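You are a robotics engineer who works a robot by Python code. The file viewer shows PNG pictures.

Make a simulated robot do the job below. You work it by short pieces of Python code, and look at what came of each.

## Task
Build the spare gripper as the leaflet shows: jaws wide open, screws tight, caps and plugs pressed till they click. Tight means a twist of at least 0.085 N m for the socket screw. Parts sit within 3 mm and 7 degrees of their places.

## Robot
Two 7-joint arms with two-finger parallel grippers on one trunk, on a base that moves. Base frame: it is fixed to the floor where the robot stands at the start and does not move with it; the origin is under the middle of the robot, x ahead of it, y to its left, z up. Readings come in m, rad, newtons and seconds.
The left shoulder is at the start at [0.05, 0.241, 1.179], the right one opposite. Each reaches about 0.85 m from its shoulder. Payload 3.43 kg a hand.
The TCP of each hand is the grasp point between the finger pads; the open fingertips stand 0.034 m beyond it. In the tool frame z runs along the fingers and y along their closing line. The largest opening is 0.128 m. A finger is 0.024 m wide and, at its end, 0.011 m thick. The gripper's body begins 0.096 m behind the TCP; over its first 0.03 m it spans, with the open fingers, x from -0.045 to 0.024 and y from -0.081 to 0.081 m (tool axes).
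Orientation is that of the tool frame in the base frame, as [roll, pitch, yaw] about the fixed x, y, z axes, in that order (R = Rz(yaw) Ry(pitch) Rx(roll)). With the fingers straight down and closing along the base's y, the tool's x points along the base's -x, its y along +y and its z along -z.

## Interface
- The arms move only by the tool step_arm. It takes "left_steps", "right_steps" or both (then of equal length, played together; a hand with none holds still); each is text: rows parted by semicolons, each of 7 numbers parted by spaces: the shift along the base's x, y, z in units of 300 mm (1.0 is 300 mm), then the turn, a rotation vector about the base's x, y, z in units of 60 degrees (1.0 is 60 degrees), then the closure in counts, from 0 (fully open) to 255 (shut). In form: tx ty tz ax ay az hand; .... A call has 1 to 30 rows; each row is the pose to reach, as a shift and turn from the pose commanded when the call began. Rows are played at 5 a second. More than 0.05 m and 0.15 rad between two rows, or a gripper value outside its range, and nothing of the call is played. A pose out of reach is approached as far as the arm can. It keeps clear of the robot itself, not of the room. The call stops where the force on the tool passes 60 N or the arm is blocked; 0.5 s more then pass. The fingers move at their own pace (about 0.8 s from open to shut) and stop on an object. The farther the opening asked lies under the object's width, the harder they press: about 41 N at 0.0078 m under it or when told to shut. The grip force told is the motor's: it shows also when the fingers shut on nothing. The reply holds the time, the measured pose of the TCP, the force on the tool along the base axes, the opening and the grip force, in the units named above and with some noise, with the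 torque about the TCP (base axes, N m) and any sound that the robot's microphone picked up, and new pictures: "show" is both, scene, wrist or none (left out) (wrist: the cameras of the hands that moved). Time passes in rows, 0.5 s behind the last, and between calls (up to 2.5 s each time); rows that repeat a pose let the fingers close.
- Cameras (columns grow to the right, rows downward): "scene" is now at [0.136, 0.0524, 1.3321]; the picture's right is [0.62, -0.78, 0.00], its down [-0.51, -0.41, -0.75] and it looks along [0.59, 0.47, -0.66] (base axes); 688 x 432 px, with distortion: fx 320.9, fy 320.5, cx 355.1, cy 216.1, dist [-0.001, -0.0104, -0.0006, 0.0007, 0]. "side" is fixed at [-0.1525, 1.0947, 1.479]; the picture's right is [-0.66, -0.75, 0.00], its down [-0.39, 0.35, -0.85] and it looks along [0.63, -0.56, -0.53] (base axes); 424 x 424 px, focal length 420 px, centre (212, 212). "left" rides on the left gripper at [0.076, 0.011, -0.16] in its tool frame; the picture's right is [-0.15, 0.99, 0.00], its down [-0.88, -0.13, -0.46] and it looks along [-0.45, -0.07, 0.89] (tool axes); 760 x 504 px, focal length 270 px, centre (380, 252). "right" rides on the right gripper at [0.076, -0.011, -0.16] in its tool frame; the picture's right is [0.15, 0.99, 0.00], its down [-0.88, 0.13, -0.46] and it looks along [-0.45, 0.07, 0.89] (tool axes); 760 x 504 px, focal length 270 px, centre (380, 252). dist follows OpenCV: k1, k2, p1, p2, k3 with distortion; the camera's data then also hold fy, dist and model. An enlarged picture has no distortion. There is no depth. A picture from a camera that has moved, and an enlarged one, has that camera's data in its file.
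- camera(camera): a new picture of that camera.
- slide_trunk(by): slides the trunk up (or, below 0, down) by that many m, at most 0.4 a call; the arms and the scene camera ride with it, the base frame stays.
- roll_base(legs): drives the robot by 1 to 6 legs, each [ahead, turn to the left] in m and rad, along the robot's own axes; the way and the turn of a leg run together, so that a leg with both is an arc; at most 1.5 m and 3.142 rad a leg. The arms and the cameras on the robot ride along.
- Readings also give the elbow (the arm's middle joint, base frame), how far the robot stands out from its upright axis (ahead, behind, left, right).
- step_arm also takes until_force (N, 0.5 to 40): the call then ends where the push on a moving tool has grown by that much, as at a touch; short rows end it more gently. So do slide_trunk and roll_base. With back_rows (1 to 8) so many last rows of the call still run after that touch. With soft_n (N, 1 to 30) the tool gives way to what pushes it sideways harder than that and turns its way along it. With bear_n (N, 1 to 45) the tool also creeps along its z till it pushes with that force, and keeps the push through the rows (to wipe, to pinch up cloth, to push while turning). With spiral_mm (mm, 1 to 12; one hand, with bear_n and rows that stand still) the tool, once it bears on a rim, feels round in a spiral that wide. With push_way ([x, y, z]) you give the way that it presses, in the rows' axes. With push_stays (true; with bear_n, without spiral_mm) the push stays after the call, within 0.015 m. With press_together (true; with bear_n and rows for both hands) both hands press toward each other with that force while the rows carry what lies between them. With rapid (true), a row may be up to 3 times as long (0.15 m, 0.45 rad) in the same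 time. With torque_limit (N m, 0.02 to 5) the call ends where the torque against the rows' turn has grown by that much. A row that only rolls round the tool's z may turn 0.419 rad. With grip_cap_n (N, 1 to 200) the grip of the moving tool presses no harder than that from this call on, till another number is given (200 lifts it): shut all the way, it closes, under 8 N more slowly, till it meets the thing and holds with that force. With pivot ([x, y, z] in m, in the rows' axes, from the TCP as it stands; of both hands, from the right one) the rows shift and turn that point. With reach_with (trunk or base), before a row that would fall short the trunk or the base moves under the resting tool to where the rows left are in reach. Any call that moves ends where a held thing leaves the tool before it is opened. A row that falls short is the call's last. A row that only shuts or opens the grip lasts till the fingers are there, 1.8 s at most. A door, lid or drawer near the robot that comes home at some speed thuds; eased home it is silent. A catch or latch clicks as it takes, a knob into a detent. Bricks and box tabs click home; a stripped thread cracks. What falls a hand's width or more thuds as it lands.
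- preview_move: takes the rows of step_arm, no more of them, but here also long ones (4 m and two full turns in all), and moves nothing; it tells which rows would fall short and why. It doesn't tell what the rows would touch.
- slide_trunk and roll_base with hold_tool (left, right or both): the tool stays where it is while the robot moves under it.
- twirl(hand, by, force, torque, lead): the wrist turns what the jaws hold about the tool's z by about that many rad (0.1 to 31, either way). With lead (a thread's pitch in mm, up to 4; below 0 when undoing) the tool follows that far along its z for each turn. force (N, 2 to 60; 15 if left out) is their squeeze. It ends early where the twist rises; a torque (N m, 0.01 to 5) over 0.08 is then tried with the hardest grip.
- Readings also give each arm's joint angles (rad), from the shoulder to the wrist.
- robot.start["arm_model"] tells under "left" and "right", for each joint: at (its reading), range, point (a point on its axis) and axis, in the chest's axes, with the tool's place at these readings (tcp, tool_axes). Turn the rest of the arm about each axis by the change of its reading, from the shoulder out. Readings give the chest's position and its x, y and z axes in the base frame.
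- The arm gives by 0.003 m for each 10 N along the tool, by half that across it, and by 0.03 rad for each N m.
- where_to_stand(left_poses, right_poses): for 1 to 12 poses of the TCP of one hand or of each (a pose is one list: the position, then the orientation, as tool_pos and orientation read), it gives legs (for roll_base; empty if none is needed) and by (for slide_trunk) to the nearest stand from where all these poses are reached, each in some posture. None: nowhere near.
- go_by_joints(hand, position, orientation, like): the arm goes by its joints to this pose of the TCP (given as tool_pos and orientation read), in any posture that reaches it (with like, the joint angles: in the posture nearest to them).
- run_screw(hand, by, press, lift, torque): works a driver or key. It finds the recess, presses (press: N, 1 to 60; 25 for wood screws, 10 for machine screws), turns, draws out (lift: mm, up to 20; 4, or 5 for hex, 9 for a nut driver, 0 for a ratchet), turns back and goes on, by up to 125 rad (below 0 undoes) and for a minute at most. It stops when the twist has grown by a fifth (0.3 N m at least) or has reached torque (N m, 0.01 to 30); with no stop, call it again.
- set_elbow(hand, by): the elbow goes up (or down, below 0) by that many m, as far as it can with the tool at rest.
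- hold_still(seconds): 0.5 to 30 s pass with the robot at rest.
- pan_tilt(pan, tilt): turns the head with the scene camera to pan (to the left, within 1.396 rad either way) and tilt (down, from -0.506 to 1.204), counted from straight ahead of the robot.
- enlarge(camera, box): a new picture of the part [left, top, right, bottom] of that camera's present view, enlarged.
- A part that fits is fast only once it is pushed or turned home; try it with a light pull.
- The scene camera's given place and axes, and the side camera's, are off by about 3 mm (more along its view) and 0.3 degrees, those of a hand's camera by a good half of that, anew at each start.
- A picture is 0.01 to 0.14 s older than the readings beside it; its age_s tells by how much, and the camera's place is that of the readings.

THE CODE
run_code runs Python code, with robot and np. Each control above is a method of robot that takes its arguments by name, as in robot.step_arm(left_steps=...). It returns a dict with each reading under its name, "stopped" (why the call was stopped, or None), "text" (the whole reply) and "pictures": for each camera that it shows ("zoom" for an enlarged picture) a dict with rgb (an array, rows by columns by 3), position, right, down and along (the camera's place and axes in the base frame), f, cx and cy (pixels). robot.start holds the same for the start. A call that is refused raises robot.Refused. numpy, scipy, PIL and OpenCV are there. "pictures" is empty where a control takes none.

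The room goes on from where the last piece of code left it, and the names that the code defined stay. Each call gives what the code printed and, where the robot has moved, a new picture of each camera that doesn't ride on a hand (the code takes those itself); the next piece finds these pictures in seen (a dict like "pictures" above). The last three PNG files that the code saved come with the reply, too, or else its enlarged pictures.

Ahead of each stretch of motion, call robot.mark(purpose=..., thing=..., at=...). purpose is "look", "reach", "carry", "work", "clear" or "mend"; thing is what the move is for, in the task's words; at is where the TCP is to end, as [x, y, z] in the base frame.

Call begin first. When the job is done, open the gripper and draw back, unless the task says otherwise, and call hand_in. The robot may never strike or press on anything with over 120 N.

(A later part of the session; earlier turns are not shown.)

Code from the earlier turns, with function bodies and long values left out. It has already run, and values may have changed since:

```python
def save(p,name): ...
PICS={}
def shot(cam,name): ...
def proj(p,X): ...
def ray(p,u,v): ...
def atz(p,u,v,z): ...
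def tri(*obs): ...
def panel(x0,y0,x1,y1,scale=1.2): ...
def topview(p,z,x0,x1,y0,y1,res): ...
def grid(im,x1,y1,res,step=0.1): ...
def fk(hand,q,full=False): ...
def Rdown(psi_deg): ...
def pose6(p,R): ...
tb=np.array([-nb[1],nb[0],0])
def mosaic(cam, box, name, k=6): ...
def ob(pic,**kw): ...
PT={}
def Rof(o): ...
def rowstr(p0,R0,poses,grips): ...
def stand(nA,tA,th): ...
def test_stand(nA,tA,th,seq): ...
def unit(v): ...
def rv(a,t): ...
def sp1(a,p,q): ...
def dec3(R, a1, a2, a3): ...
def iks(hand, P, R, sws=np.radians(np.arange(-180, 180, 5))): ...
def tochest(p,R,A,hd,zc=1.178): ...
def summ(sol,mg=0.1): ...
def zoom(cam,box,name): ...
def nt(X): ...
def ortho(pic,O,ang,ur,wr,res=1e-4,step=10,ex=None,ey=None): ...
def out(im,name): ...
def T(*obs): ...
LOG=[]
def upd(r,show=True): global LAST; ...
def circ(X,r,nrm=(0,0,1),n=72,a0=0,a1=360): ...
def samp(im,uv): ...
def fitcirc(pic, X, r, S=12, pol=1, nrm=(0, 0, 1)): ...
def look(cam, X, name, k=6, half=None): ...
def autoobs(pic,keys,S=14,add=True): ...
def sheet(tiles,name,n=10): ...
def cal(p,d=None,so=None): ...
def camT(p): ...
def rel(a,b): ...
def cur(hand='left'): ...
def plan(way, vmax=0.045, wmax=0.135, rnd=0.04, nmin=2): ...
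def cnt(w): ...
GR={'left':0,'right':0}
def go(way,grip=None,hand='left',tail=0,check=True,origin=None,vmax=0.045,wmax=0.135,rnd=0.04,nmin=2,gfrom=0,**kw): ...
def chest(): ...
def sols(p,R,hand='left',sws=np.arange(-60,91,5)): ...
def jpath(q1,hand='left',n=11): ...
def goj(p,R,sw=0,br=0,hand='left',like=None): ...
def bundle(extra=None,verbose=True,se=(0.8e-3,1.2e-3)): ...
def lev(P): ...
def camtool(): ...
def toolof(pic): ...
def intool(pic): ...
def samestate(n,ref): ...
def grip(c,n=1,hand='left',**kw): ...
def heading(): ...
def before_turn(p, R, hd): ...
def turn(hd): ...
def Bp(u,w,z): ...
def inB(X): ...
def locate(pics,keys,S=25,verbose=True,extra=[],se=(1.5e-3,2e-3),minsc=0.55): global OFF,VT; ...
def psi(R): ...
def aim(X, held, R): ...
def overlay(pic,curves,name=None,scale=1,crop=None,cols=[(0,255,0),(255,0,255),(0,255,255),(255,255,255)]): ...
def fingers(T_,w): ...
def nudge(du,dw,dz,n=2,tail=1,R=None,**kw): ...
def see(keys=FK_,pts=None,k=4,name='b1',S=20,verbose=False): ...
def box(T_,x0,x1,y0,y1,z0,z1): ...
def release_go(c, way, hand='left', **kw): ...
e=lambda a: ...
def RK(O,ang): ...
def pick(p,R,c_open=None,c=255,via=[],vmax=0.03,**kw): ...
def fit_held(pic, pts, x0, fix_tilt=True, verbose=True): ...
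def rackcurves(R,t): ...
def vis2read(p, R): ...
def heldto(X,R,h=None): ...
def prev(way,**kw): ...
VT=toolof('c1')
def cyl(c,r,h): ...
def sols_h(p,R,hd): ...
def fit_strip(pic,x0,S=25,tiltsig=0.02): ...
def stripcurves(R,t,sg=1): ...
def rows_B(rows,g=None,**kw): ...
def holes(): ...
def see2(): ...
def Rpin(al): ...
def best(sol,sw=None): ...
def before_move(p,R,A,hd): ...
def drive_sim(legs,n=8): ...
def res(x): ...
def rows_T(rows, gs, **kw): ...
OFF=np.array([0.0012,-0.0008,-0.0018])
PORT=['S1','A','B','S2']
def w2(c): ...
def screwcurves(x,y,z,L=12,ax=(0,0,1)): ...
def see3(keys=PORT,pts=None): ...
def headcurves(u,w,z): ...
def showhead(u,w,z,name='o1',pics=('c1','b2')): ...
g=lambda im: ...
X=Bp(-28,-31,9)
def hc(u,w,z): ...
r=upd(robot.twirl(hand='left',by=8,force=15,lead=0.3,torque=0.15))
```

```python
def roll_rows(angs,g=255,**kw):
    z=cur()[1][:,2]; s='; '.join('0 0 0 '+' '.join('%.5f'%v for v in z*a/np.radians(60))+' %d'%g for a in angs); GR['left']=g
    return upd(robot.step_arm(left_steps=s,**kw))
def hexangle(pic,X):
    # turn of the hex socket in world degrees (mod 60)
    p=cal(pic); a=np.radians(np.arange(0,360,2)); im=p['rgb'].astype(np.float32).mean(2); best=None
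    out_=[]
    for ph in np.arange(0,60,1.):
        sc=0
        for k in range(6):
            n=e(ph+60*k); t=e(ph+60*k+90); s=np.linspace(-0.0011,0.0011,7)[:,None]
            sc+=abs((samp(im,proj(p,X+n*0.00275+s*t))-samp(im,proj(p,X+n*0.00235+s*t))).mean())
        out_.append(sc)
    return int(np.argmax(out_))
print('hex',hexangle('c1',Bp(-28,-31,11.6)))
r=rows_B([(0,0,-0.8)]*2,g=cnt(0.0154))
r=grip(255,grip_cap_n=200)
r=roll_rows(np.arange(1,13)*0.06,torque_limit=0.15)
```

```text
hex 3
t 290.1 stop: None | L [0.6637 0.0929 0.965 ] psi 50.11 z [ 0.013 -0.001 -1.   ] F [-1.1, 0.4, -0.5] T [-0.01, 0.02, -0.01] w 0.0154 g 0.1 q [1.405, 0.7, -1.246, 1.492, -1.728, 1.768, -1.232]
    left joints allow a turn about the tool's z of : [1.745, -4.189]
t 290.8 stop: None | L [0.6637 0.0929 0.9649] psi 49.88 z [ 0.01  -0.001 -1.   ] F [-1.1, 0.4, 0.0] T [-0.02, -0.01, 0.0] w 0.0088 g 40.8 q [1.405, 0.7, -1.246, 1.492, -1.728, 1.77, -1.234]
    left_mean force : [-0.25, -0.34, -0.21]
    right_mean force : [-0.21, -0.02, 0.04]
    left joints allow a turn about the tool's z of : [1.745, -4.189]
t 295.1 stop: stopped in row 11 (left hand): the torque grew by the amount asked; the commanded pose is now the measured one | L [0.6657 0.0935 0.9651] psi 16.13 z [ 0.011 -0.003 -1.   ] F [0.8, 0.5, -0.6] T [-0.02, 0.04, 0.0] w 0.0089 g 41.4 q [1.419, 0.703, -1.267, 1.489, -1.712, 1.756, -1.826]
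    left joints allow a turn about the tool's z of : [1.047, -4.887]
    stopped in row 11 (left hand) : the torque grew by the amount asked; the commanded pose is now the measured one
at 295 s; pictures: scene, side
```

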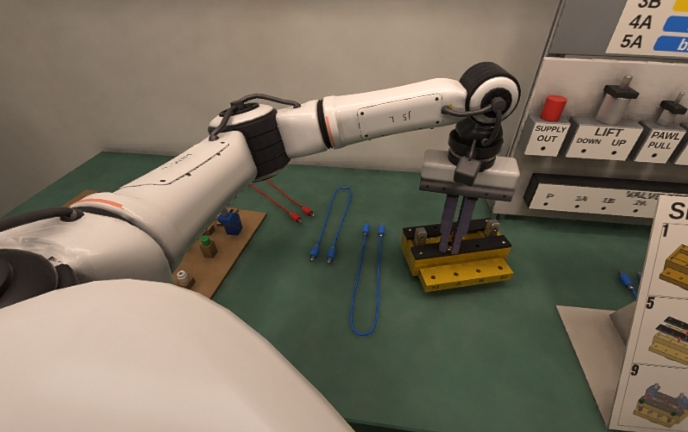

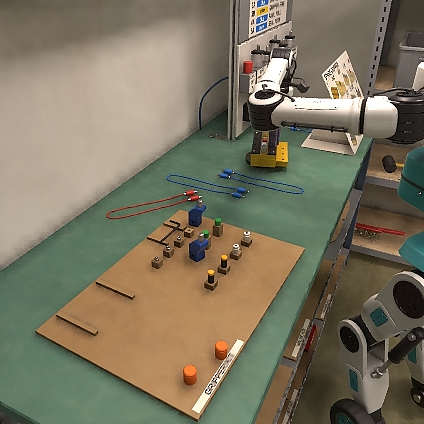

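```python
see3(); look('left',cur()[0]+[0,0,-0.03],'c1'); samestate('c1','b1'); print('hex',hexangle('c1',Bp(-28,-31,11.6)))
r=roll_rows([0.02,0.04,0.04,0.04])
print([x['left_torque'] for x in [r]])
see3(); look('left',cur()[0]+[0,0,-0.03],'c2'); samestate('c2','b1'); print('hex',hexangle('c2',Bp(-28,-31,11.6)))
out(np.hstack([g(ortho(n,Bp(-28,-31,11.8),0,(-7,7),(-7,7),res=0.3e-4,step=0)) for n in ['c1','c2']]),'o1')
```

```text
held at [-27.83 -30.49  -3.99] psi 15.85 z [ 0.0092  0.0032 -1.    ] read [-26.9 -29.4  40.1]
hex 1
t 296.0 stop: None | L [0.6656 0.0934 0.9651] psi 14.07 z [ 0.015 -0.003 -1.   ] F [2.7, 1.1, 0.3] T [0.06, -0.05, 0.12] w 0.0086 g 40.6 q [1.421, 0.705, -1.269, 1.494, -1.714, 1.754, -1.857]
    left_mean force : [1.87, 0.89, -0.3]
    right_mean force : [-0.41, 0.02, 0.06]
    left joints allow a turn about the tool's z of : [1.047, -4.887]
[[0.06, -0.05, 0.12]]
held at [-27.79 -30.49  -3.97] psi 13.90 z [ 0.0104  0.0074 -0.9999] read [-26.9 -29.6  40.1]
hex 4
at 296 s; pictures: scene, side, b1.png, c2.png, o1.png
```

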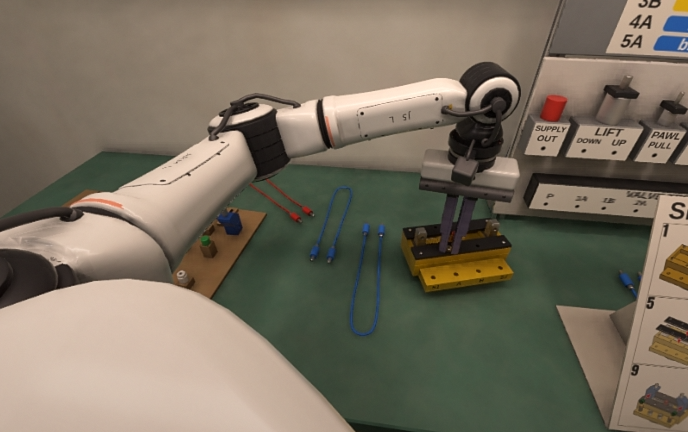

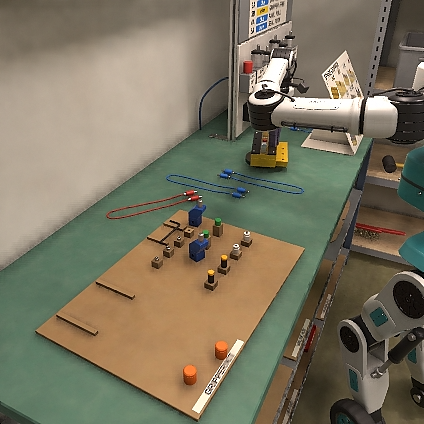

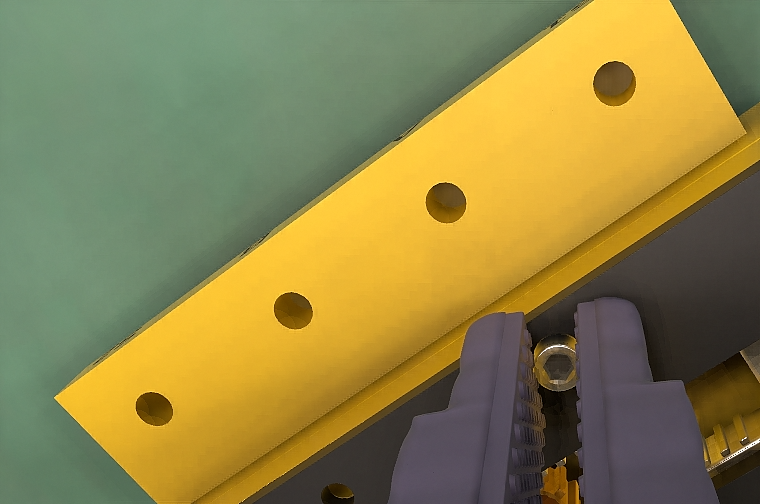

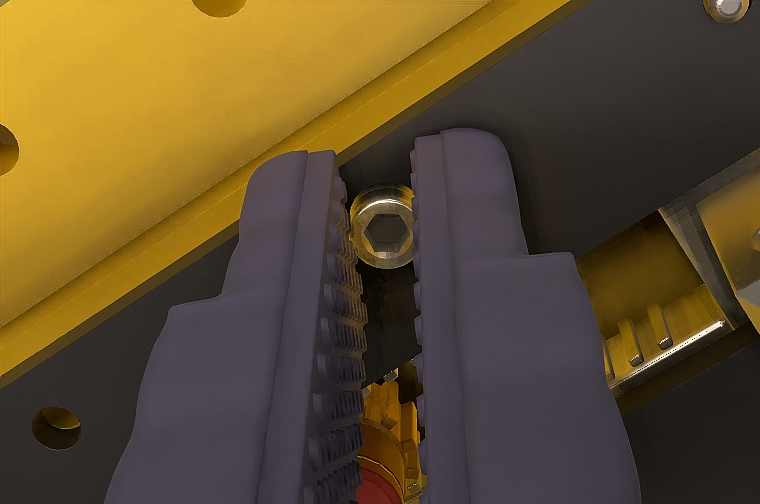

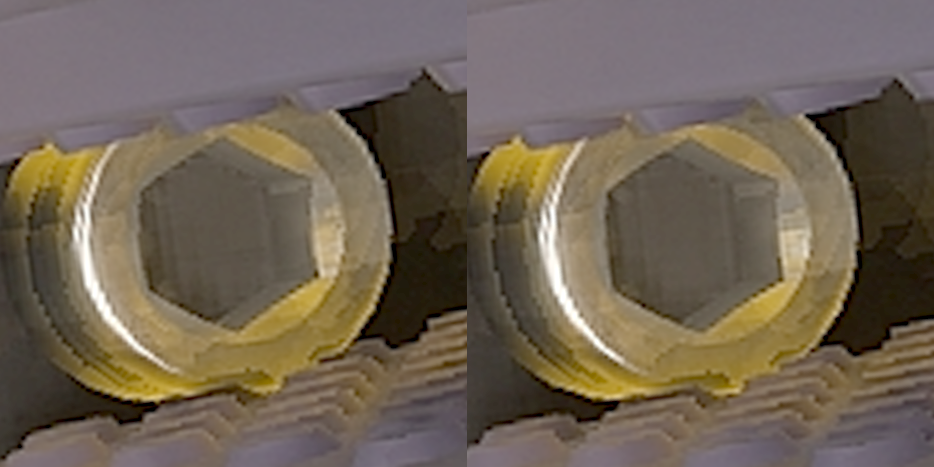

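```python
ts=[robot.hold_still(seconds=0.5) for i in range(3)]; upd(ts[-1]); print([t['left_torque'] for t in ts],[t['left_mean force'] for t in ts])
```

```text
t 297.5 stop: None | L [0.6655 0.0934 0.9652] psi 13.90 z [ 0.015 -0.001 -1.   ] F [1.7, 1.4, -0.1] T [0.05, -0.05, 0.05] w 0.0086 g 40.9 q [1.421, 0.705, -1.269, 1.496, -1.716, 1.754, -1.859]
    left_mean force : [2.7, 1.2, 0.08]
    right_mean force : [0.36, 0.07, -0.38]
[[0.06, -0.05, 0.05], [0.07, -0.07, 0.09], [0.05, -0.05, 0.05]] [[2.27, 1.25, -0.34], [2.08, 1.22, 0.34], [2.7, 1.2, 0.08]]
at 298 s; pictures: scene, side
```

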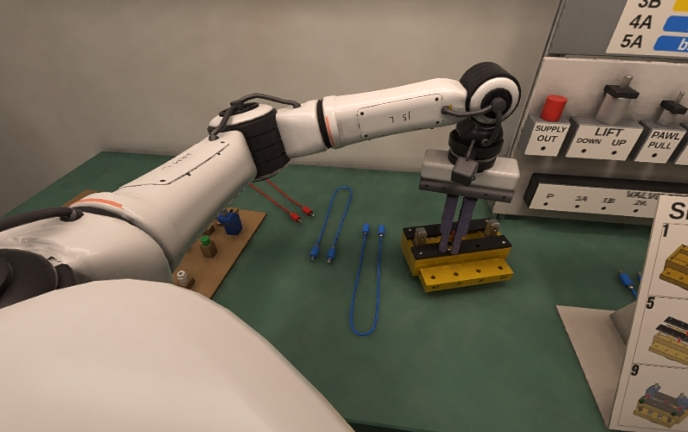

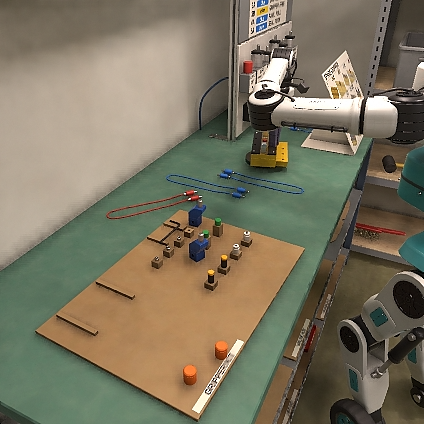

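```python
def upright(R): return Rdown(psi(R))
def to_screw(k,ps=60):
    robot.mark(purpose='reach',thing='socket screw',at=[float(v) for v in PT[k]+[0,0,0.03]])
    p0=cur()[0]; X=PT[k]+[0.0005,-0.0015,-0.002]
    r=release_go(cnt(0.022),[(p0+[0,0,0.06],None),(p0+0.08*tb+[0,0,0.07],None),([X[0],X[1],1.015],ps),([X[0],X[1],0.955],ps)],rnd=0.03)
    look('left',PT[k],'c1')
to_screw('scr3'); look('scene',Bp(0,-10,5),'b2')
```

```text
t 302.1 stop: None | L [0.5096 0.6082 0.9573] psi 59.97 z [-0.001 -0.004 -1.   ] F [0.0, 0.0, -0.5] T [-0.03, -0.01, -0.04] w 0.0228 g 0.0 q [1.45, 1.883, -1.45, 1.426, -1.532, 1.585, -2.267]
    left joints allow a turn about the tool's z of : [0.698, -5.236]
at 302 s; pictures: scene, side, c1.png, b2.png
```

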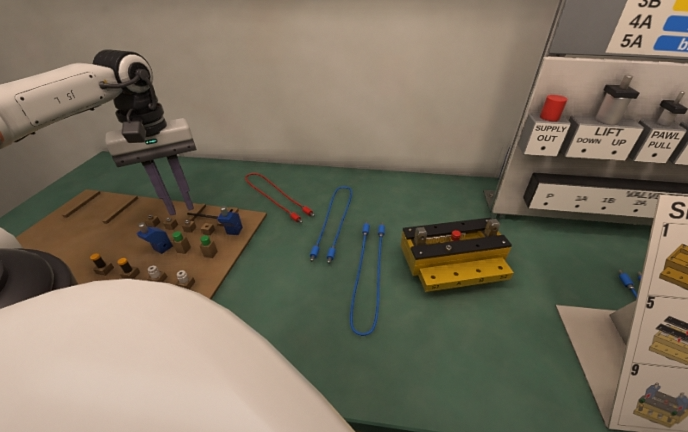

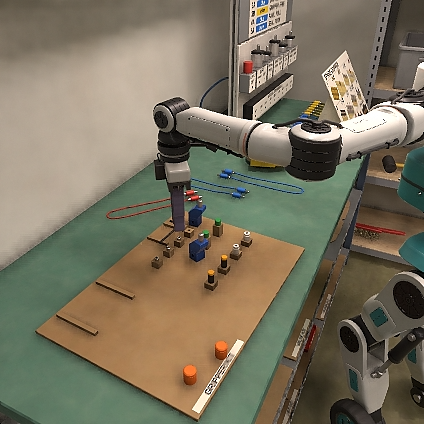

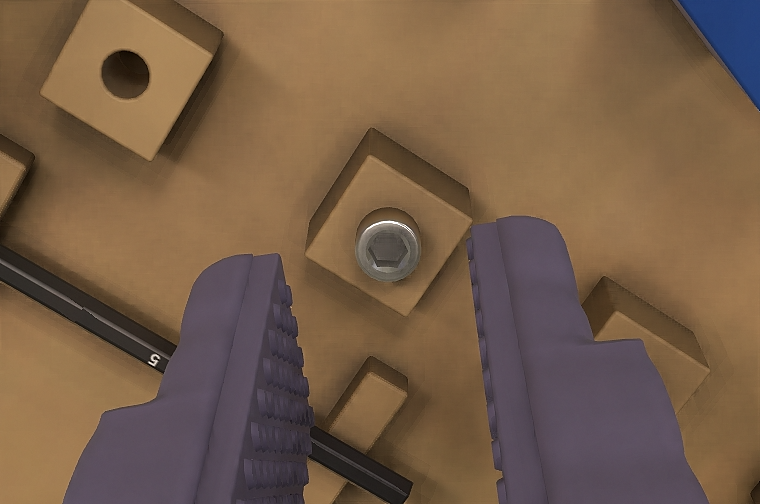

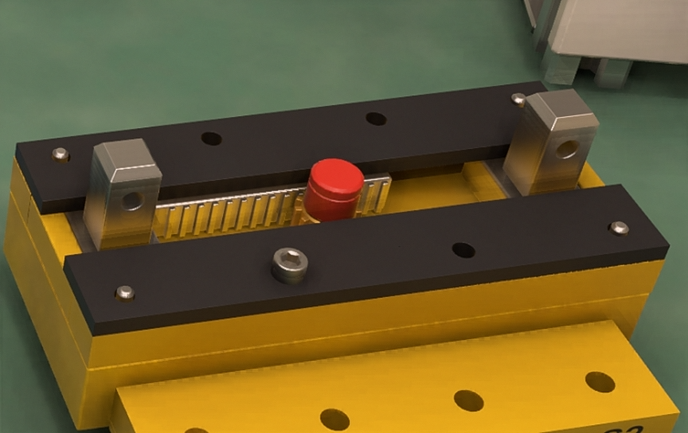

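```python
import inspect
print(cur())
print(PT)
```

```text
(array([0.5096, 0.6082, 0.9573]), array([[-0.5005, -0.8657, -0.0006],
       [-0.8657,  0.5005, -0.0043],
       [ 0.004 , -0.0016, -1.    ]]))
{'A': array([0.6438, 0.0674, 0.901 ]), 'B': array([0.6707, 0.0352, 0.901 ]), 'S1': array([0.6168, 0.0996, 0.901 ]), 'S2': array([0.6977, 0.003 , 0.901 ]), 'blue1': array([0.4281, 0.6089, 0.9437]), 'blue2': array([0.541 , 0.5155, 0.9434]), 'cBL': array([0.6781, 0.1865, 0.9259]), 'cFL': array([0.6161, 0.135 , 0.9258]), 'cFR': array([ 0.7315, -0.0026,  0.9259]), 'dBL': array([0.6792, 0.1714, 0.9325]), 'dBR': array([0.7794, 0.0519, 0.9325]), 'dFL': array([0.6317, 0.1316, 0.9325]), 'dFR': array([0.7319, 0.0121, 0.9325]), 'fit1': array([0.3851, 0.5407, 0.9013]), 'fit2': array([0.4038, 0.4858, 0.9013]), 'gr1': array([0.4606, 0.5667, 0.9127]), 'gr2': array([0.4798, 0.5102, 0.9127]), 'hBL': array([0.7113, 0.1331, 0.925 ]), 'hBR': array([0.7473, 0.0902, 0.925 ]), 'hFL': array([0.6638, 0.0933, 0.925 ]), 'hFR': array([0.6998, 0.0504, 0.925 ]), 'or1': array([0.2031, 0.7553, 0.8927]), 'or2': array([0.2004, 0.8282, 0.8927]), 'pin': array([0.7048, 0.0924, 0.9332]), 'pinion': array([0.2736, 0.7175, 0.8812]), 'red': array([0.6001, 0.535 , 0.8817]), 'scr1': array([0.4806, 0.6953, 0.891 ]), 'scr2': array([0.4951, 0.6529, 0.891 ]), 'scr3': array([0.5094, 0.6101, 0.8909]), 'scr4': array([0.5239, 0.5675, 0.8909]), 'sens1': array([0.3477, 0.6503, 0.9078]), 'sens2': array([0.3665, 0.5954, 0.9078]), 'sf1': array([0.5129, 0.7991, 0.8826]), 'sf2': array([0.497 , 0.8466, 0.8826]), 'sf3': array([0.4791, 0.8996, 0.8826]), 'sf4': array([0.4628, 0.9468, 0.8826]), 'sn1': array([0.4599, 0.7803, 0.8826]), 'sn2': array([0.444 , 0.8277, 0.8826]), 'sn3': array([0.4261, 0.8808, 0.8826]), 'sn4': array([0.4101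, 0.9281, 0.8826]), 'kFL': array([0.6636, 0.0935, 0.9311]), 'kFR': array([0.6996, 0.0506, 0.9311]), 'kBL': array([0.7111, 0.1333, 0.9311]), 'kBR': array([0.7471, 0.0904, 0.9311])}
at 302 s; pictures: none, as the robot has not moved
```

View /workdir/runs/start0/c1.png

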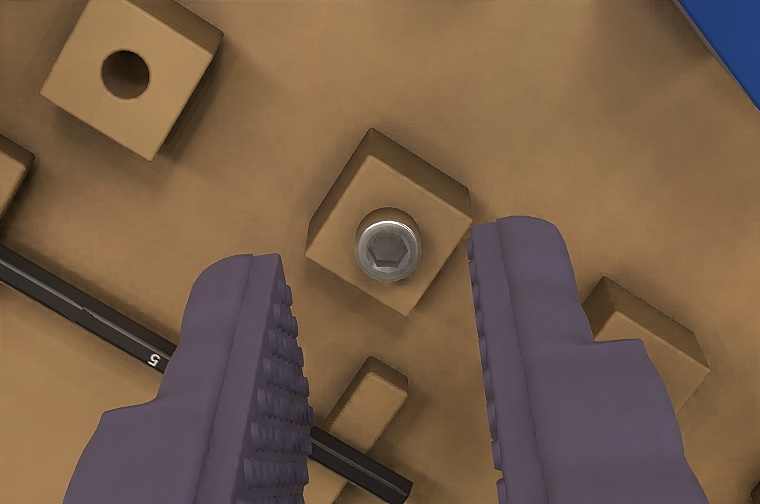

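View /workdir/runs/start0/leaf.png

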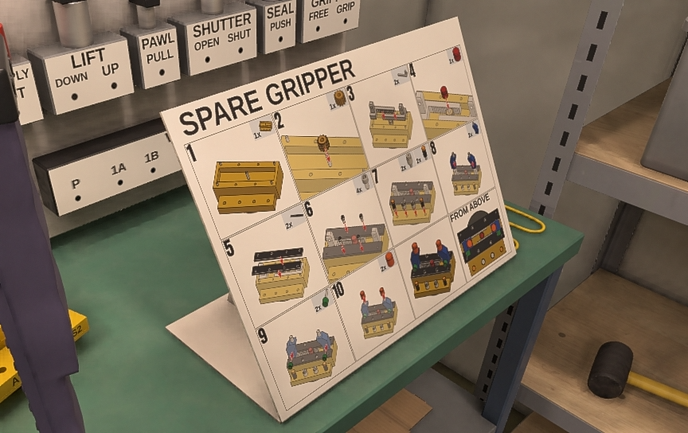

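```python
import os
p=cal('c1'); print(PICS['c1'].get('E'))
X=atz(p,388,250,0.8909); print(X, PT['scr3'], toolof('c1')[0], cur()[0])
print([ (l['t'],np.round(l['left_tool_pos'],4).tolist(),l['left_width']) for l in LOG[-22:]])
out(overlay('c1',[circ(X,0.0045,a1=359.9),circ(X-[0,0,0.006],0.005,a1=359.9)],scale=4,crop=(X,90,70)),'o1')
```

```text
None
[0.5083 0.611  0.8909] [0.5094 0.6101 0.8909] [0.5075 0.6103 0.9589] [0.5096 0.6082 0.9573]
[(137.4, [0.4899, 0.8439, 0.9069], 0.0272), (142.4, [0.654, 0.3458, 1.02], 0.0272), (144.2, [0.6716, 0.0937, 1.0208], 0.0272), (145.5, [0.671, 0.0937, 0.9649], 0.0272), (147.2, [0.6695, 0.0943, 0.9574], 0.0272), (151.3, [0.6283, 0.5053, 1.0161], 0.0225), (156.4, [0.5057, 0.5804, 1.0159], 0.0225), (157.7, [0.525, 0.5646, 0.9186], 0.0225), (159.3, [0.5252, 0.5667, 0.9194], 0.0084), (162.9, [0.6631, 0.0922, 0.9917], 0.0084), (163.9, [0.6655, 0.0926, 0.9763], 0.0084), (165.8, [0.6638, 0.093, 0.9692], 0.0084), (189.5, [0.6648, 0.0915, 0.9685], 0.0159), (253.8, [0.6625, 0.0924, 0.9656], 0.0165), (254.5, [0.6654, 0.0918, 0.9688], 0.0165), (289.5, [0.665, 0.0938, 0.9663], 0.0154), (290.1, [0.6637, 0.0929, 0.965], 0.0154), (290.8, [0.6637, 0.0929, 0.9649], 0.0088), (295.1, [0.6657, 0.0935, 0.9651], 0.0089), (296.0, [0.6656, 0.0934, 0.9651], 0.0086), (297.5, [0.6655, 0.0934, 0.9652], 0.0086), (302.1, [0.5096, 0.6082, 0.9573], 0.0228)]
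at 302 s; pictures: o1.png
```

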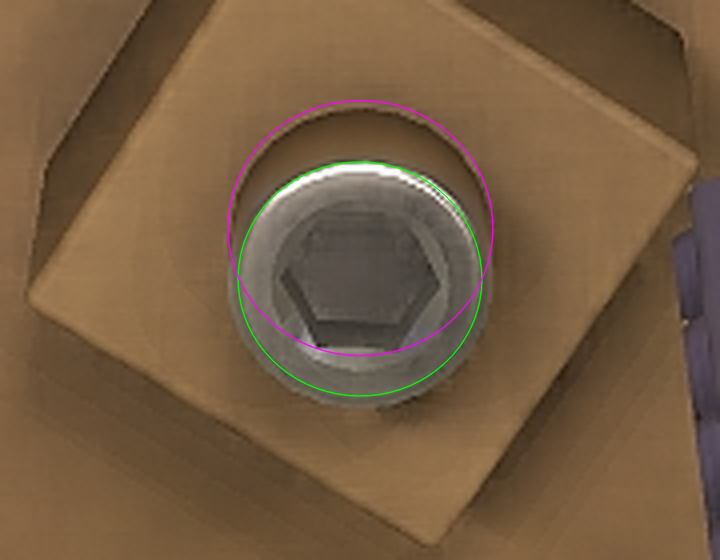

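```python
def take_screw(uv,k):
    global VT,OFF
    VT=toolof('c1'); OFF=cur()[0]-VT[0]
    X=atz(cal('c1'),uv[0],uv[1],0.8909); p,R=vis2read(X+[0,0,0.0305],cur()[1]); print('target',p)
    robot.mark(purpose='reach',thing='socket screw',at=[float(v) for v in p])
    return pick(p,R,vmax=0.02)
r=take_screw((388,250),'scr3')
look('left',cur()[0]+[0,0,-0.03],'c2')
p=intool('c2'); out(overlay(p,screwcurves(0.2,0,29.5)[:2],scale=4,crop=(np.array([0,0,0.03]),90,70)),'o1')
```

```text
target [0.5104 0.6089 0.9198]
t 304.1 stop: None | L [0.5105 0.6079 0.9187] psi 60.02 z [ 0.003  0.    -1.   ] F [0.1, -0.1, 0.1] T [0.0, 0.0, 0.01] w 0.0086 g 41.2 q [1.452, 1.881, -1.569, 1.431, -1.518, 1.463, -2.265]
    left_mean force : [0.06, 0.09, -0.02]
    right_mean force : [-0.12, -0.26, 0.16]
    left joints allow a turn about the tool's z of : [0.698, -5.236]
at 304 s; pictures: scene, side, c2.png, o1.png
```

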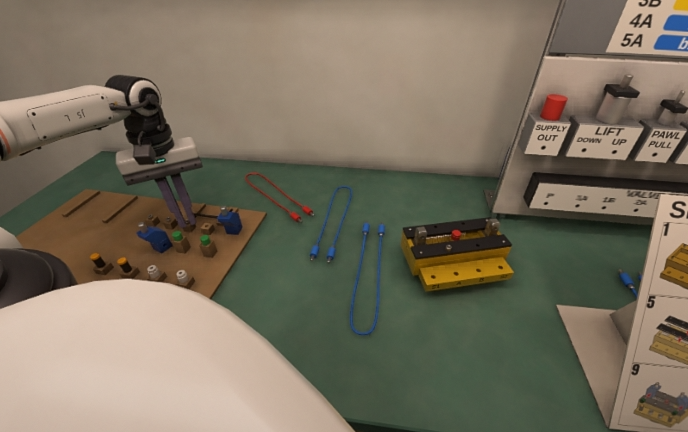

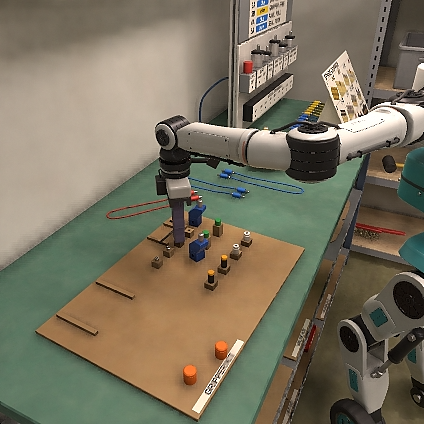

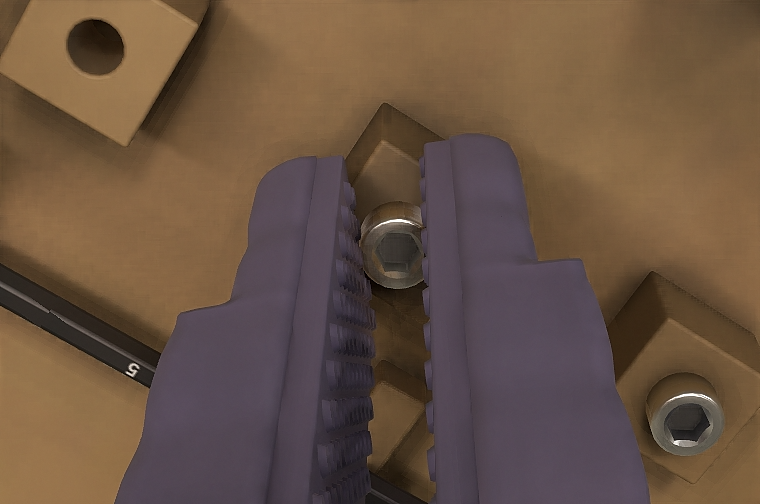

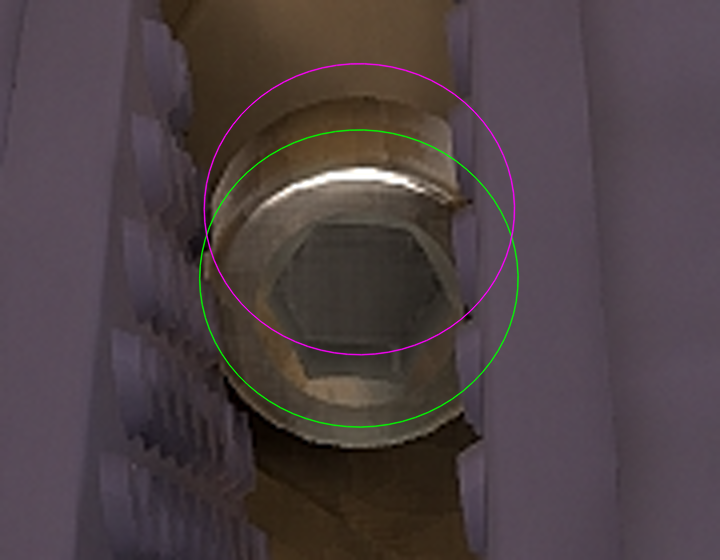

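```python
held=np.array([-0.0002,0,0.0460])
def carry_screw(u,w,ps=60):
    p0=cur()[0]; Xh=Bp(u,w,72)+[0.001,-0.001,-0.002]
    robot.mark(purpose='carry',thing='socket screw',at=[float(v) for v in Bp(u,w,46)])
    r=go([(p0+[0,0,0.035],None),(p0+[0,0,0.095],None),(Xh+[0,0,0.03]+0.08*tb,ps),(Xh+[0,0,0.025],ps),(Xh,ps)],rnd=0.03,tail=1)
    see3()
carry_screw(27.8,-31.0)
look('left',Bp(27.8,-31,6),'c1'); samestate('c1','b1')
out(overlay('c1',[circ(Bp(27.8,-31,6),0.0034,a1=359.9)],scale=3,crop=(Bp(27.8,-31,6),120,90)),'o1')
```

```text
t 308.2 stop: None | L [0.7006 0.0487 0.9915] psi 60.02 z [ 0.003 -0.    -1.   ] F [1.2, -0.1, -0.3] T [0.0, -0.02, -0.01] w 0.0086 g 41.3 q [1.557, 0.517, -1.367, 1.201, -1.656, 1.745, -1.136]
    left joints allow a turn about the tool's z of : [1.745, -4.189]
held at [ 28.06 -32.27  23.44] psi 59.84 z [ 0.0043 -0.0025 -1.    ] read [ 29.8 -31.4  66.5]
at 308 s; pictures: scene, side, b1.png, c1.png, o1.png
```

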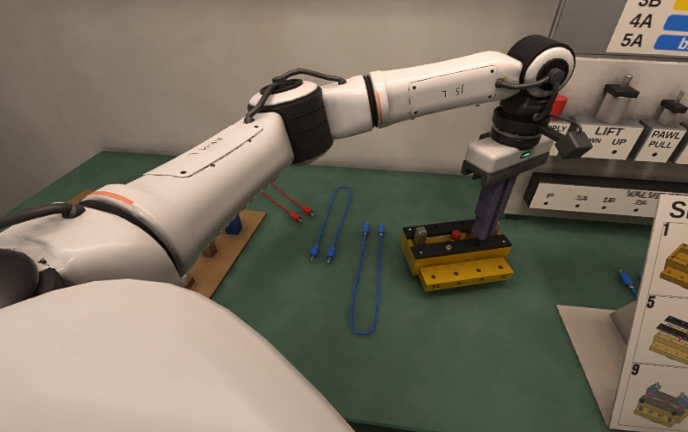

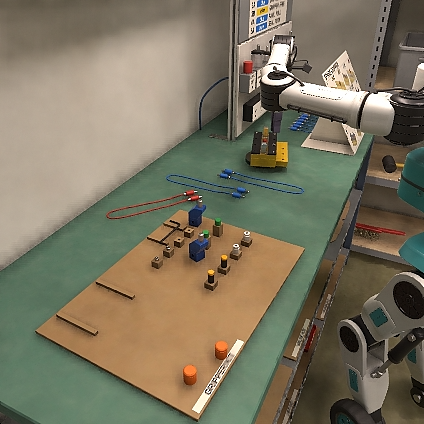

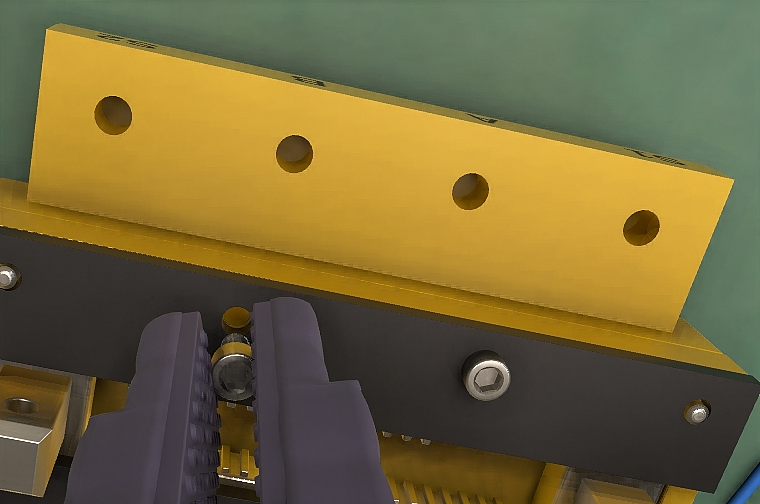

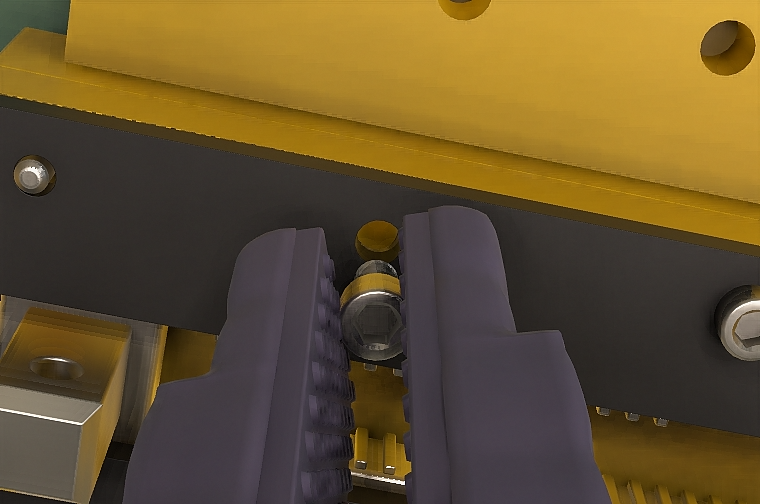

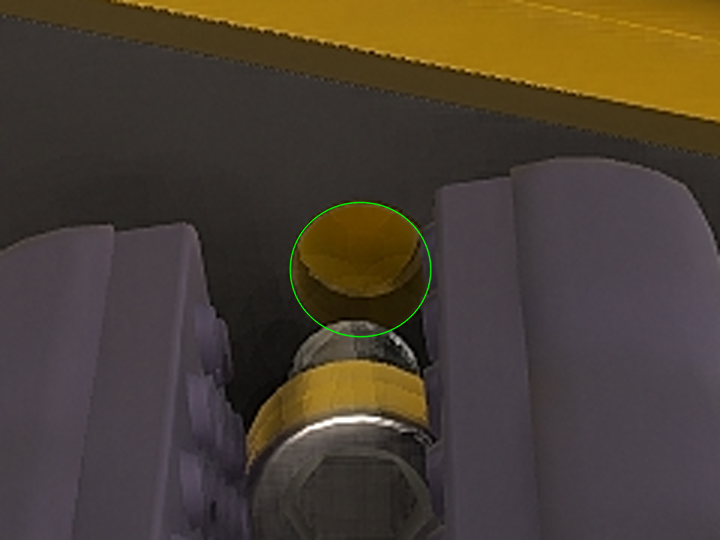

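```python
def lower_screw(u,w,z=8.5):
    d=np.array([u,w,z])-inB(VT[0]+VT[1]@held)
    rows_B([d*0.6,d,d]); see3()
lower_screw(27.8,-31.0)
p=intool('b1'); out(overlay(p,screwcurves(-0.2,0,29.7,L=10.3),scale=6,crop=(np.array([0,0,0.035]),60,50)),'o1')
```

```text
t 308.9 stop: None | L [0.7007 0.0507 0.9783] psi 60.02 z [ 0.003 -0.003 -1.   ] F [0.3, 0.2, -0.6] T [0.01, -0.05, 0.0] w 0.0086 g 41.2 q [1.534, 0.522, -1.374, 1.204, -1.665, 1.723, -1.14]
    left joints allow a turn about the tool's z of : [1.745, -4.189]
held at [ 27.45 -30.7   10.35] psi 59.83 z [ 0.0038 -0.0009 -1.    ] read [ 28.4 -30.1  53.3]
at 309 s; pictures: scene, side, b1.png, o1.png
```

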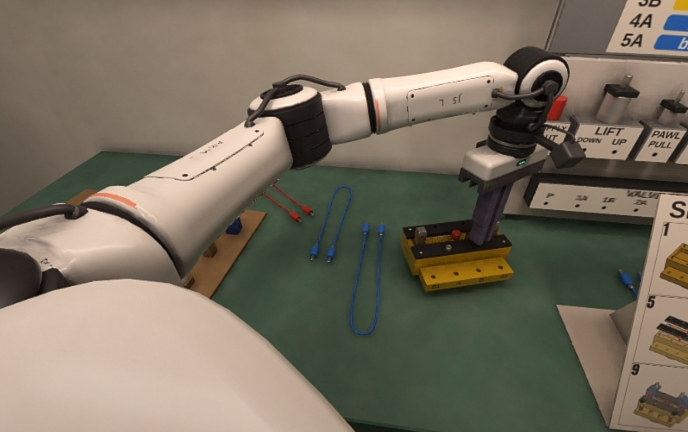

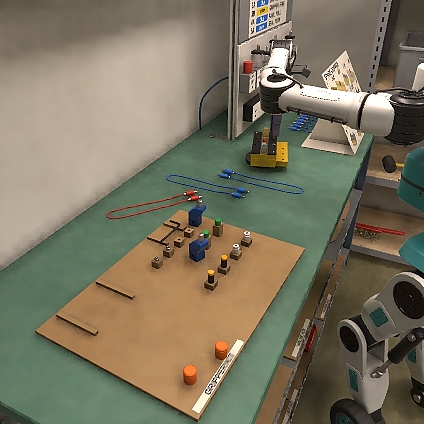

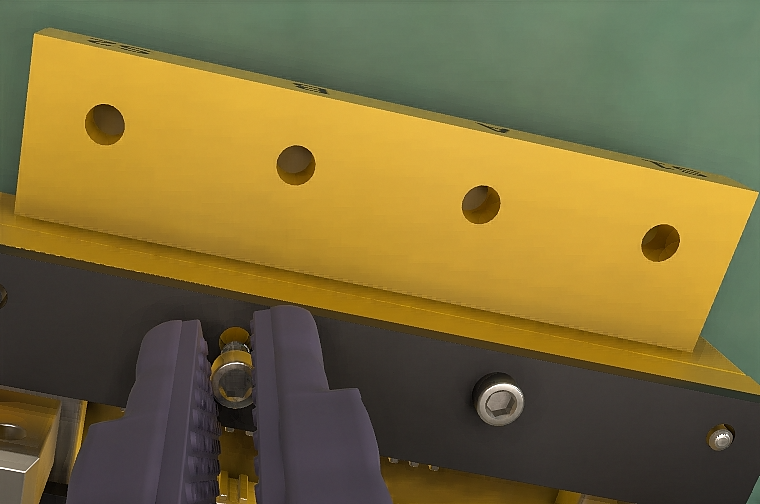

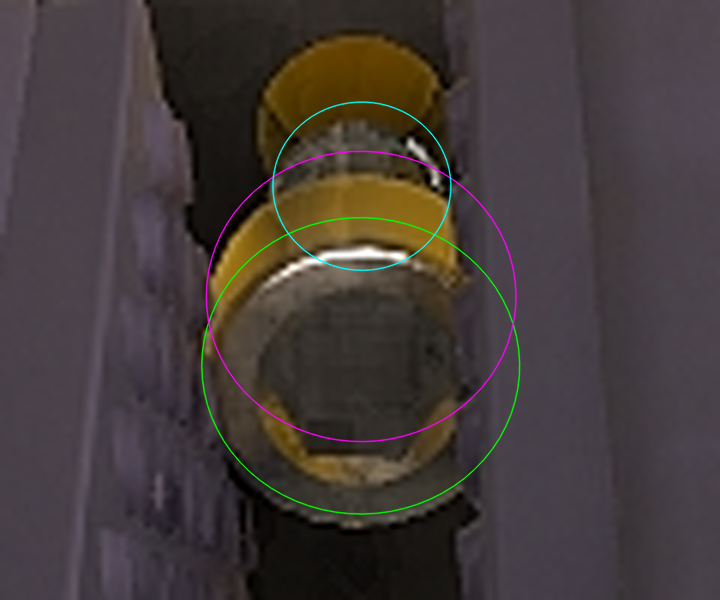

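```python
held=np.array([-0.0005,0,0.0455])
def set_screw(u,w):
    h=inB(VT[0]+VT[1]@held); d=np.array([u,w,0])-h; print(d)
    zs=np.linspace(-2.5,-(h[2]+2.5),6)
    rows_B([(d[0],d[1],z) for z in zs],until_force=4); see3()
set_screw(27.8,-31.0)
```

```text
[  0.4522  -0.5851 -10.8449]
t 310.9 stop: stopped in row 6 (left hand): the force on the tool changed by as much as was asked; the commanded pose now lies on the row's line, as far along as the tool got | L [0.6998 0.0497 0.9697] psi 60.02 z [ 0.004 -0.004 -1.   ] F [-0.3, -0.1, -0.2] T [-0.02, -0.03, -0.01] w 0.0086 g 41.0 q [1.518, 0.524, -1.379, 1.21, -1.674, 1.703, -1.136]
    left joints allow a turn about the tool's z of : [1.745, -4.189]
    stopped in row 6 (left hand) : the force on the tool changed by as much as was asked; the commanded pose now lies on the row's line, as far along as the tool got
held at [ 27.89 -31.05   1.02] psi 59.81 z [ 0.0071 -0.0012 -1.    ] read [ 28.5 -31.4  44.7]
at 311 s; pictures: scene, side, b1.png
```

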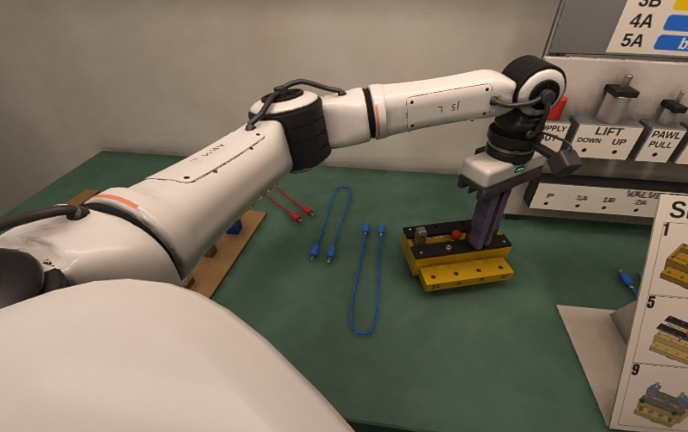

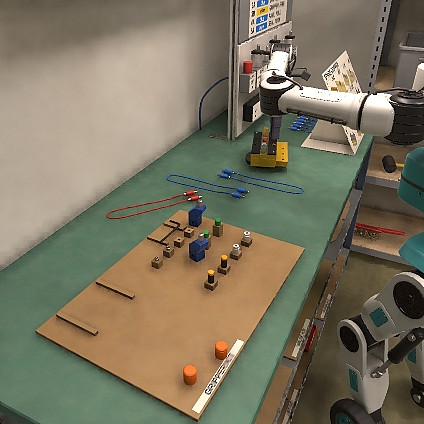

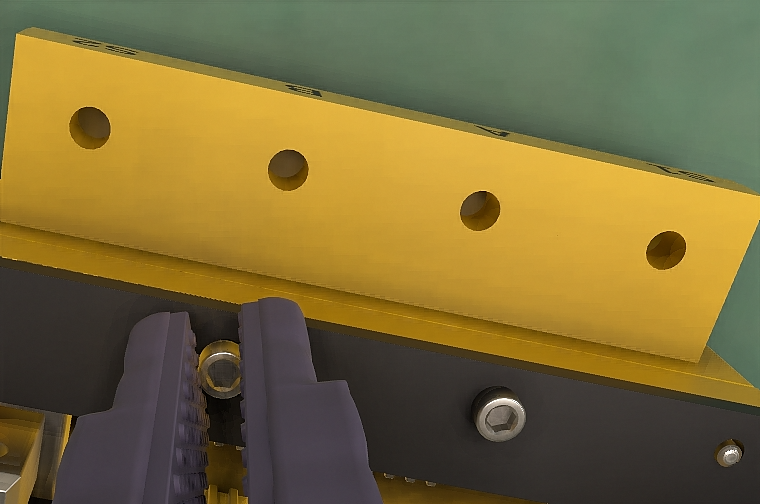

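```python
for l in LOG:
    if 165<l['t']<298: print(l['t'], l['text'][:700].replace('\n',' | ') if l['t'] in (189.5,253.8,289.5,295.1) else '', {k:v for k,v in l.items() if not k.startswith(('left_','right_')) and k not in ('text','t','trunk travel left (down, up)','robot x, y, heading','stands out','chest position','chest axes','head pan, tilt')}, l['left_torque'], l['left_force'],'\n')
```

```text
165.8  {'stopped': "stopped in row 6 (left hand): the force on the tool changed by as much as was asked; the commanded pose now lies on the row's line, as far along as the tool got", "left joints allow a turn about the tool's z of": [1.571, -4.363], 'stopped in row 6 (left hand)': "the force on the tool changed by as much as was asked; the commanded pose now lies on the row's line, as far along as the tool got"} [-0.01, -0.03, 0.04] [-0.1, -0.1, 0.2] 

189.5 t: 189.5 | left_tool_pos: [0.6648, 0.0915, 0.9685] | left_orientation: [-3.13, 0.013, -2.444] | left_force: [-0.3, 0.2, -0.2] | left_mean force: [-0.35, 0.47, 0.06] | left_torque: [-0.02, -0.01, 0.02] | left_width: 0.0159 | left_grip_force: 0.1 | left_joint angles: [1.443, 0.707, -1.297, 1.494, -1.696, 1.747, -1.4] | left_elbow: [0.4942, 0.336, 1.1527] | right_tool_pos: [0.2508, -0.3382, 1.0878] | right_orientation: [-3.14, 0.0, 2.859] | right_force: [0.1, 0.4, 0.1] | right_mean force: [0.1, 0.02, 0.15] | right_torque: [0.01, -0.01, 0.04] | right_width: 0.128 | right_grip_force: 0.0 | right_joint angles: [1.904, 1.354, -1.255, 2.421, -1.016, 1.92, -1.963] | right_elbow: [0.0625, -0.5438, 1.2117] | trunk travel left (down, up): [ {'stopped': None, 'fingers rolled': 6.283, 'strokes': 3} [-0.02, -0.01, 0.02] [-0.3, 0.2, -0.2] 

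253.8 t: 253.8 | left_tool_pos: [0.6625, 0.0924, 0.9656] | left_orientation: [3.138, 0.017, 2.596] | left_force: [-0.3, 0.3, -0.1] | left_mean force: [0.26, -0.05, 0.18] | left_torque: [0.02, 0.03, -0.02] | left_width: 0.0165 | left_grip_force: 0.1 | left_joint angles: [1.44, 0.712, -1.299, 1.499, -1.696, 1.738, -2.642] | left_elbow: [0.4966, 0.3379, 1.1514] | right_tool_pos: [0.2508, -0.3382, 1.0878] | right_orientation: [-3.14, 0.0, 2.859] | right_force: [-1.0, 0.6, 0.1] | right_mean force: [0.2, 0.06, -0.01] | right_torque: [0.02, 0.02, 0.0] | right_width: 0.128 | right_grip_force: 0.1 | right_joint angles: [1.904, 1.354, -1.255, 2.421, -1.016, 1.92, -1.963] | right_elbow: [0.0625, -0.5438, 1.2117] | trunk travel left (down, up): [ {'stopped': None, 'fingers rolled': 20.071, 'strokes': 7} [0.02, 0.03, -0.02] [-0.3, 0.3, -0.1] 

254.5  {'stopped': None, "left joints allow a turn about the tool's z of": [0.349, -5.585]} [0.01, 0.02, 0.01] [0.7, 0.3, 0.6] 

289.5 t: 289.5 | left_tool_pos: [0.665, 0.0938, 0.9663] | left_orientation: [-3.131, 0.007, -2.267] | left_force: [0.0, 0.2, -0.2] | left_mean force: [0.08, 0.07, 0.17] | left_torque: [0.0, -0.04, 0.0] | left_width: 0.0154 | left_grip_force: 0.2 | left_joint angles: [1.407, 0.7, -1.244, 1.492, -1.726, 1.772, -1.232] | left_elbow: [0.4976, 0.3377, 1.1416] | right_tool_pos: [0.2508, -0.3382, 1.0878] | right_orientation: [-3.14, 0.0, 2.859] | right_force: [0.5, -0.3, -0.7] | right_mean force: [0.02, 0.06, 0.07] | right_torque: [0.01, -0.02, -0.04] | right_width: 0.128 | right_grip_force: 0.0 | right_joint angles: [1.904, 1.354, -1.255, 2.421, -1.016, 1.92, -1.963] | right_elbow: [0.0625, -0.5438, 1.2117] | trunk travel left (down, up): [ {'stopped': None, 'fingers rolled': 7.994, 'strokes': 4} [0.0, -0.04, 0.0] [0.0, 0.2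, -0.2] 

290.1  {'stopped': None, "left joints allow a turn about the tool's z of": [1.745, -4.189]} [-0.01, 0.02, -0.01] [-1.1, 0.4, -0.5] 

290.8  {'stopped': None, "left joints allow a turn about the tool's z of": [1.745, -4.189]} [-0.02, -0.01, 0.0] [-1.1, 0.4, 0.0] 

295.1 t: 295.1 | left_tool_pos: [0.6657, 0.0935, 0.9651] | left_orientation: [-3.136, 0.01, -2.86] | left_force: [0.8, 0.5, -0.6] | left_torque: [-0.02, 0.04, 0.0] | left_width: 0.0089 | left_grip_force: 41.4 | left_joint angles: [1.419, 0.703, -1.267, 1.489, -1.712, 1.756, -1.826] | left_elbow: [0.4951, 0.3381, 1.1473] | right_tool_pos: [0.2508, -0.3382, 1.0879] | right_orientation: [-3.14, 0.0, 2.859] | right_force: [0.7, 0.2, -0.3] | right_torque: [0.01, -0.03, 0.05] | right_width: 0.128 | right_grip_force: 0.0 | right_joint angles: [1.904, 1.354, -1.255, 2.421, -1.016, 1.92, -1.963] | right_elbow: [0.0625, -0.5438, 1.2117] | left joints allow a turn about the tool's z of: [1.047, -4.887] | trunk travel left (down, up): [-0.349,  {'stopped': 'stopped in row 11 (left hand): the torque grew by the amount asked; the commanded pose is now the measured one', "left joints allow a turn about the tool's z of": [1.047, -4.887], 'stopped in row 11 (left hand)': 'the torque grew by the amount asked; the commanded pose is now the measured one'} [-0.02, 0.04, 0.0] [0.8, 0.5, -0.6] 

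296.0  {'stopped': None, "left joints allow a turn about the tool's z of": [1.047, -4.887]} [0.06, -0.05, 0.12] [2.7, 1.1, 0.3] 

297.5  {'stopped': None} [0.05, -0.05, 0.05] [1.7, 1.4, -0.1]
at 311 s; pictures: none, as the robot has not moved
```

```python
def spin(by,u,w,zg,**kw):
    robot.mark(purpose='work',thing='socket screw',at=[float(v) for v in cur()[0]-[0,0,by/6283.]])
    r=upd(robot.twirl(hand='left',by=by,force=15,lead=0.75,**kw)); GR['left']=cnt(r['left_width'])
    return r
r=spin(20,27.8,-31,13.5)
see3(); look('left',Bp(27.8,-31,12),'c1'); samestate('c1','b1'); look('scene',Bp(0,-31,10),'b2')
showhead(27.8,-31,13.4)
```

```text
t 374.9 stop: None | L [0.6998 0.0496 0.9669] psi -6.91 z [-0.005 -0.005 -1.   ] F [0.8, 0.6, -0.5] T [0.01, -0.01, -0.01] w 0.0166 g 0.0 q [1.525, 0.522, -1.4, 1.201, -1.655, 1.693, -2.309]
    left_mean force : [0.22, 0.11, 0.05]
    right_mean force : [0.13, -0.17, -0.05]
    fingers rolled : 20.001
    strokes : 7
held at [ 27.81 -31.13  -1.  ] psi -7.09 z [ 0.0009 -0.0077 -1.    ] read [ 28.6 -31.5  41.9]
at 375 s; pictures: scene, side, c1.png, b2.png, o1.png
```

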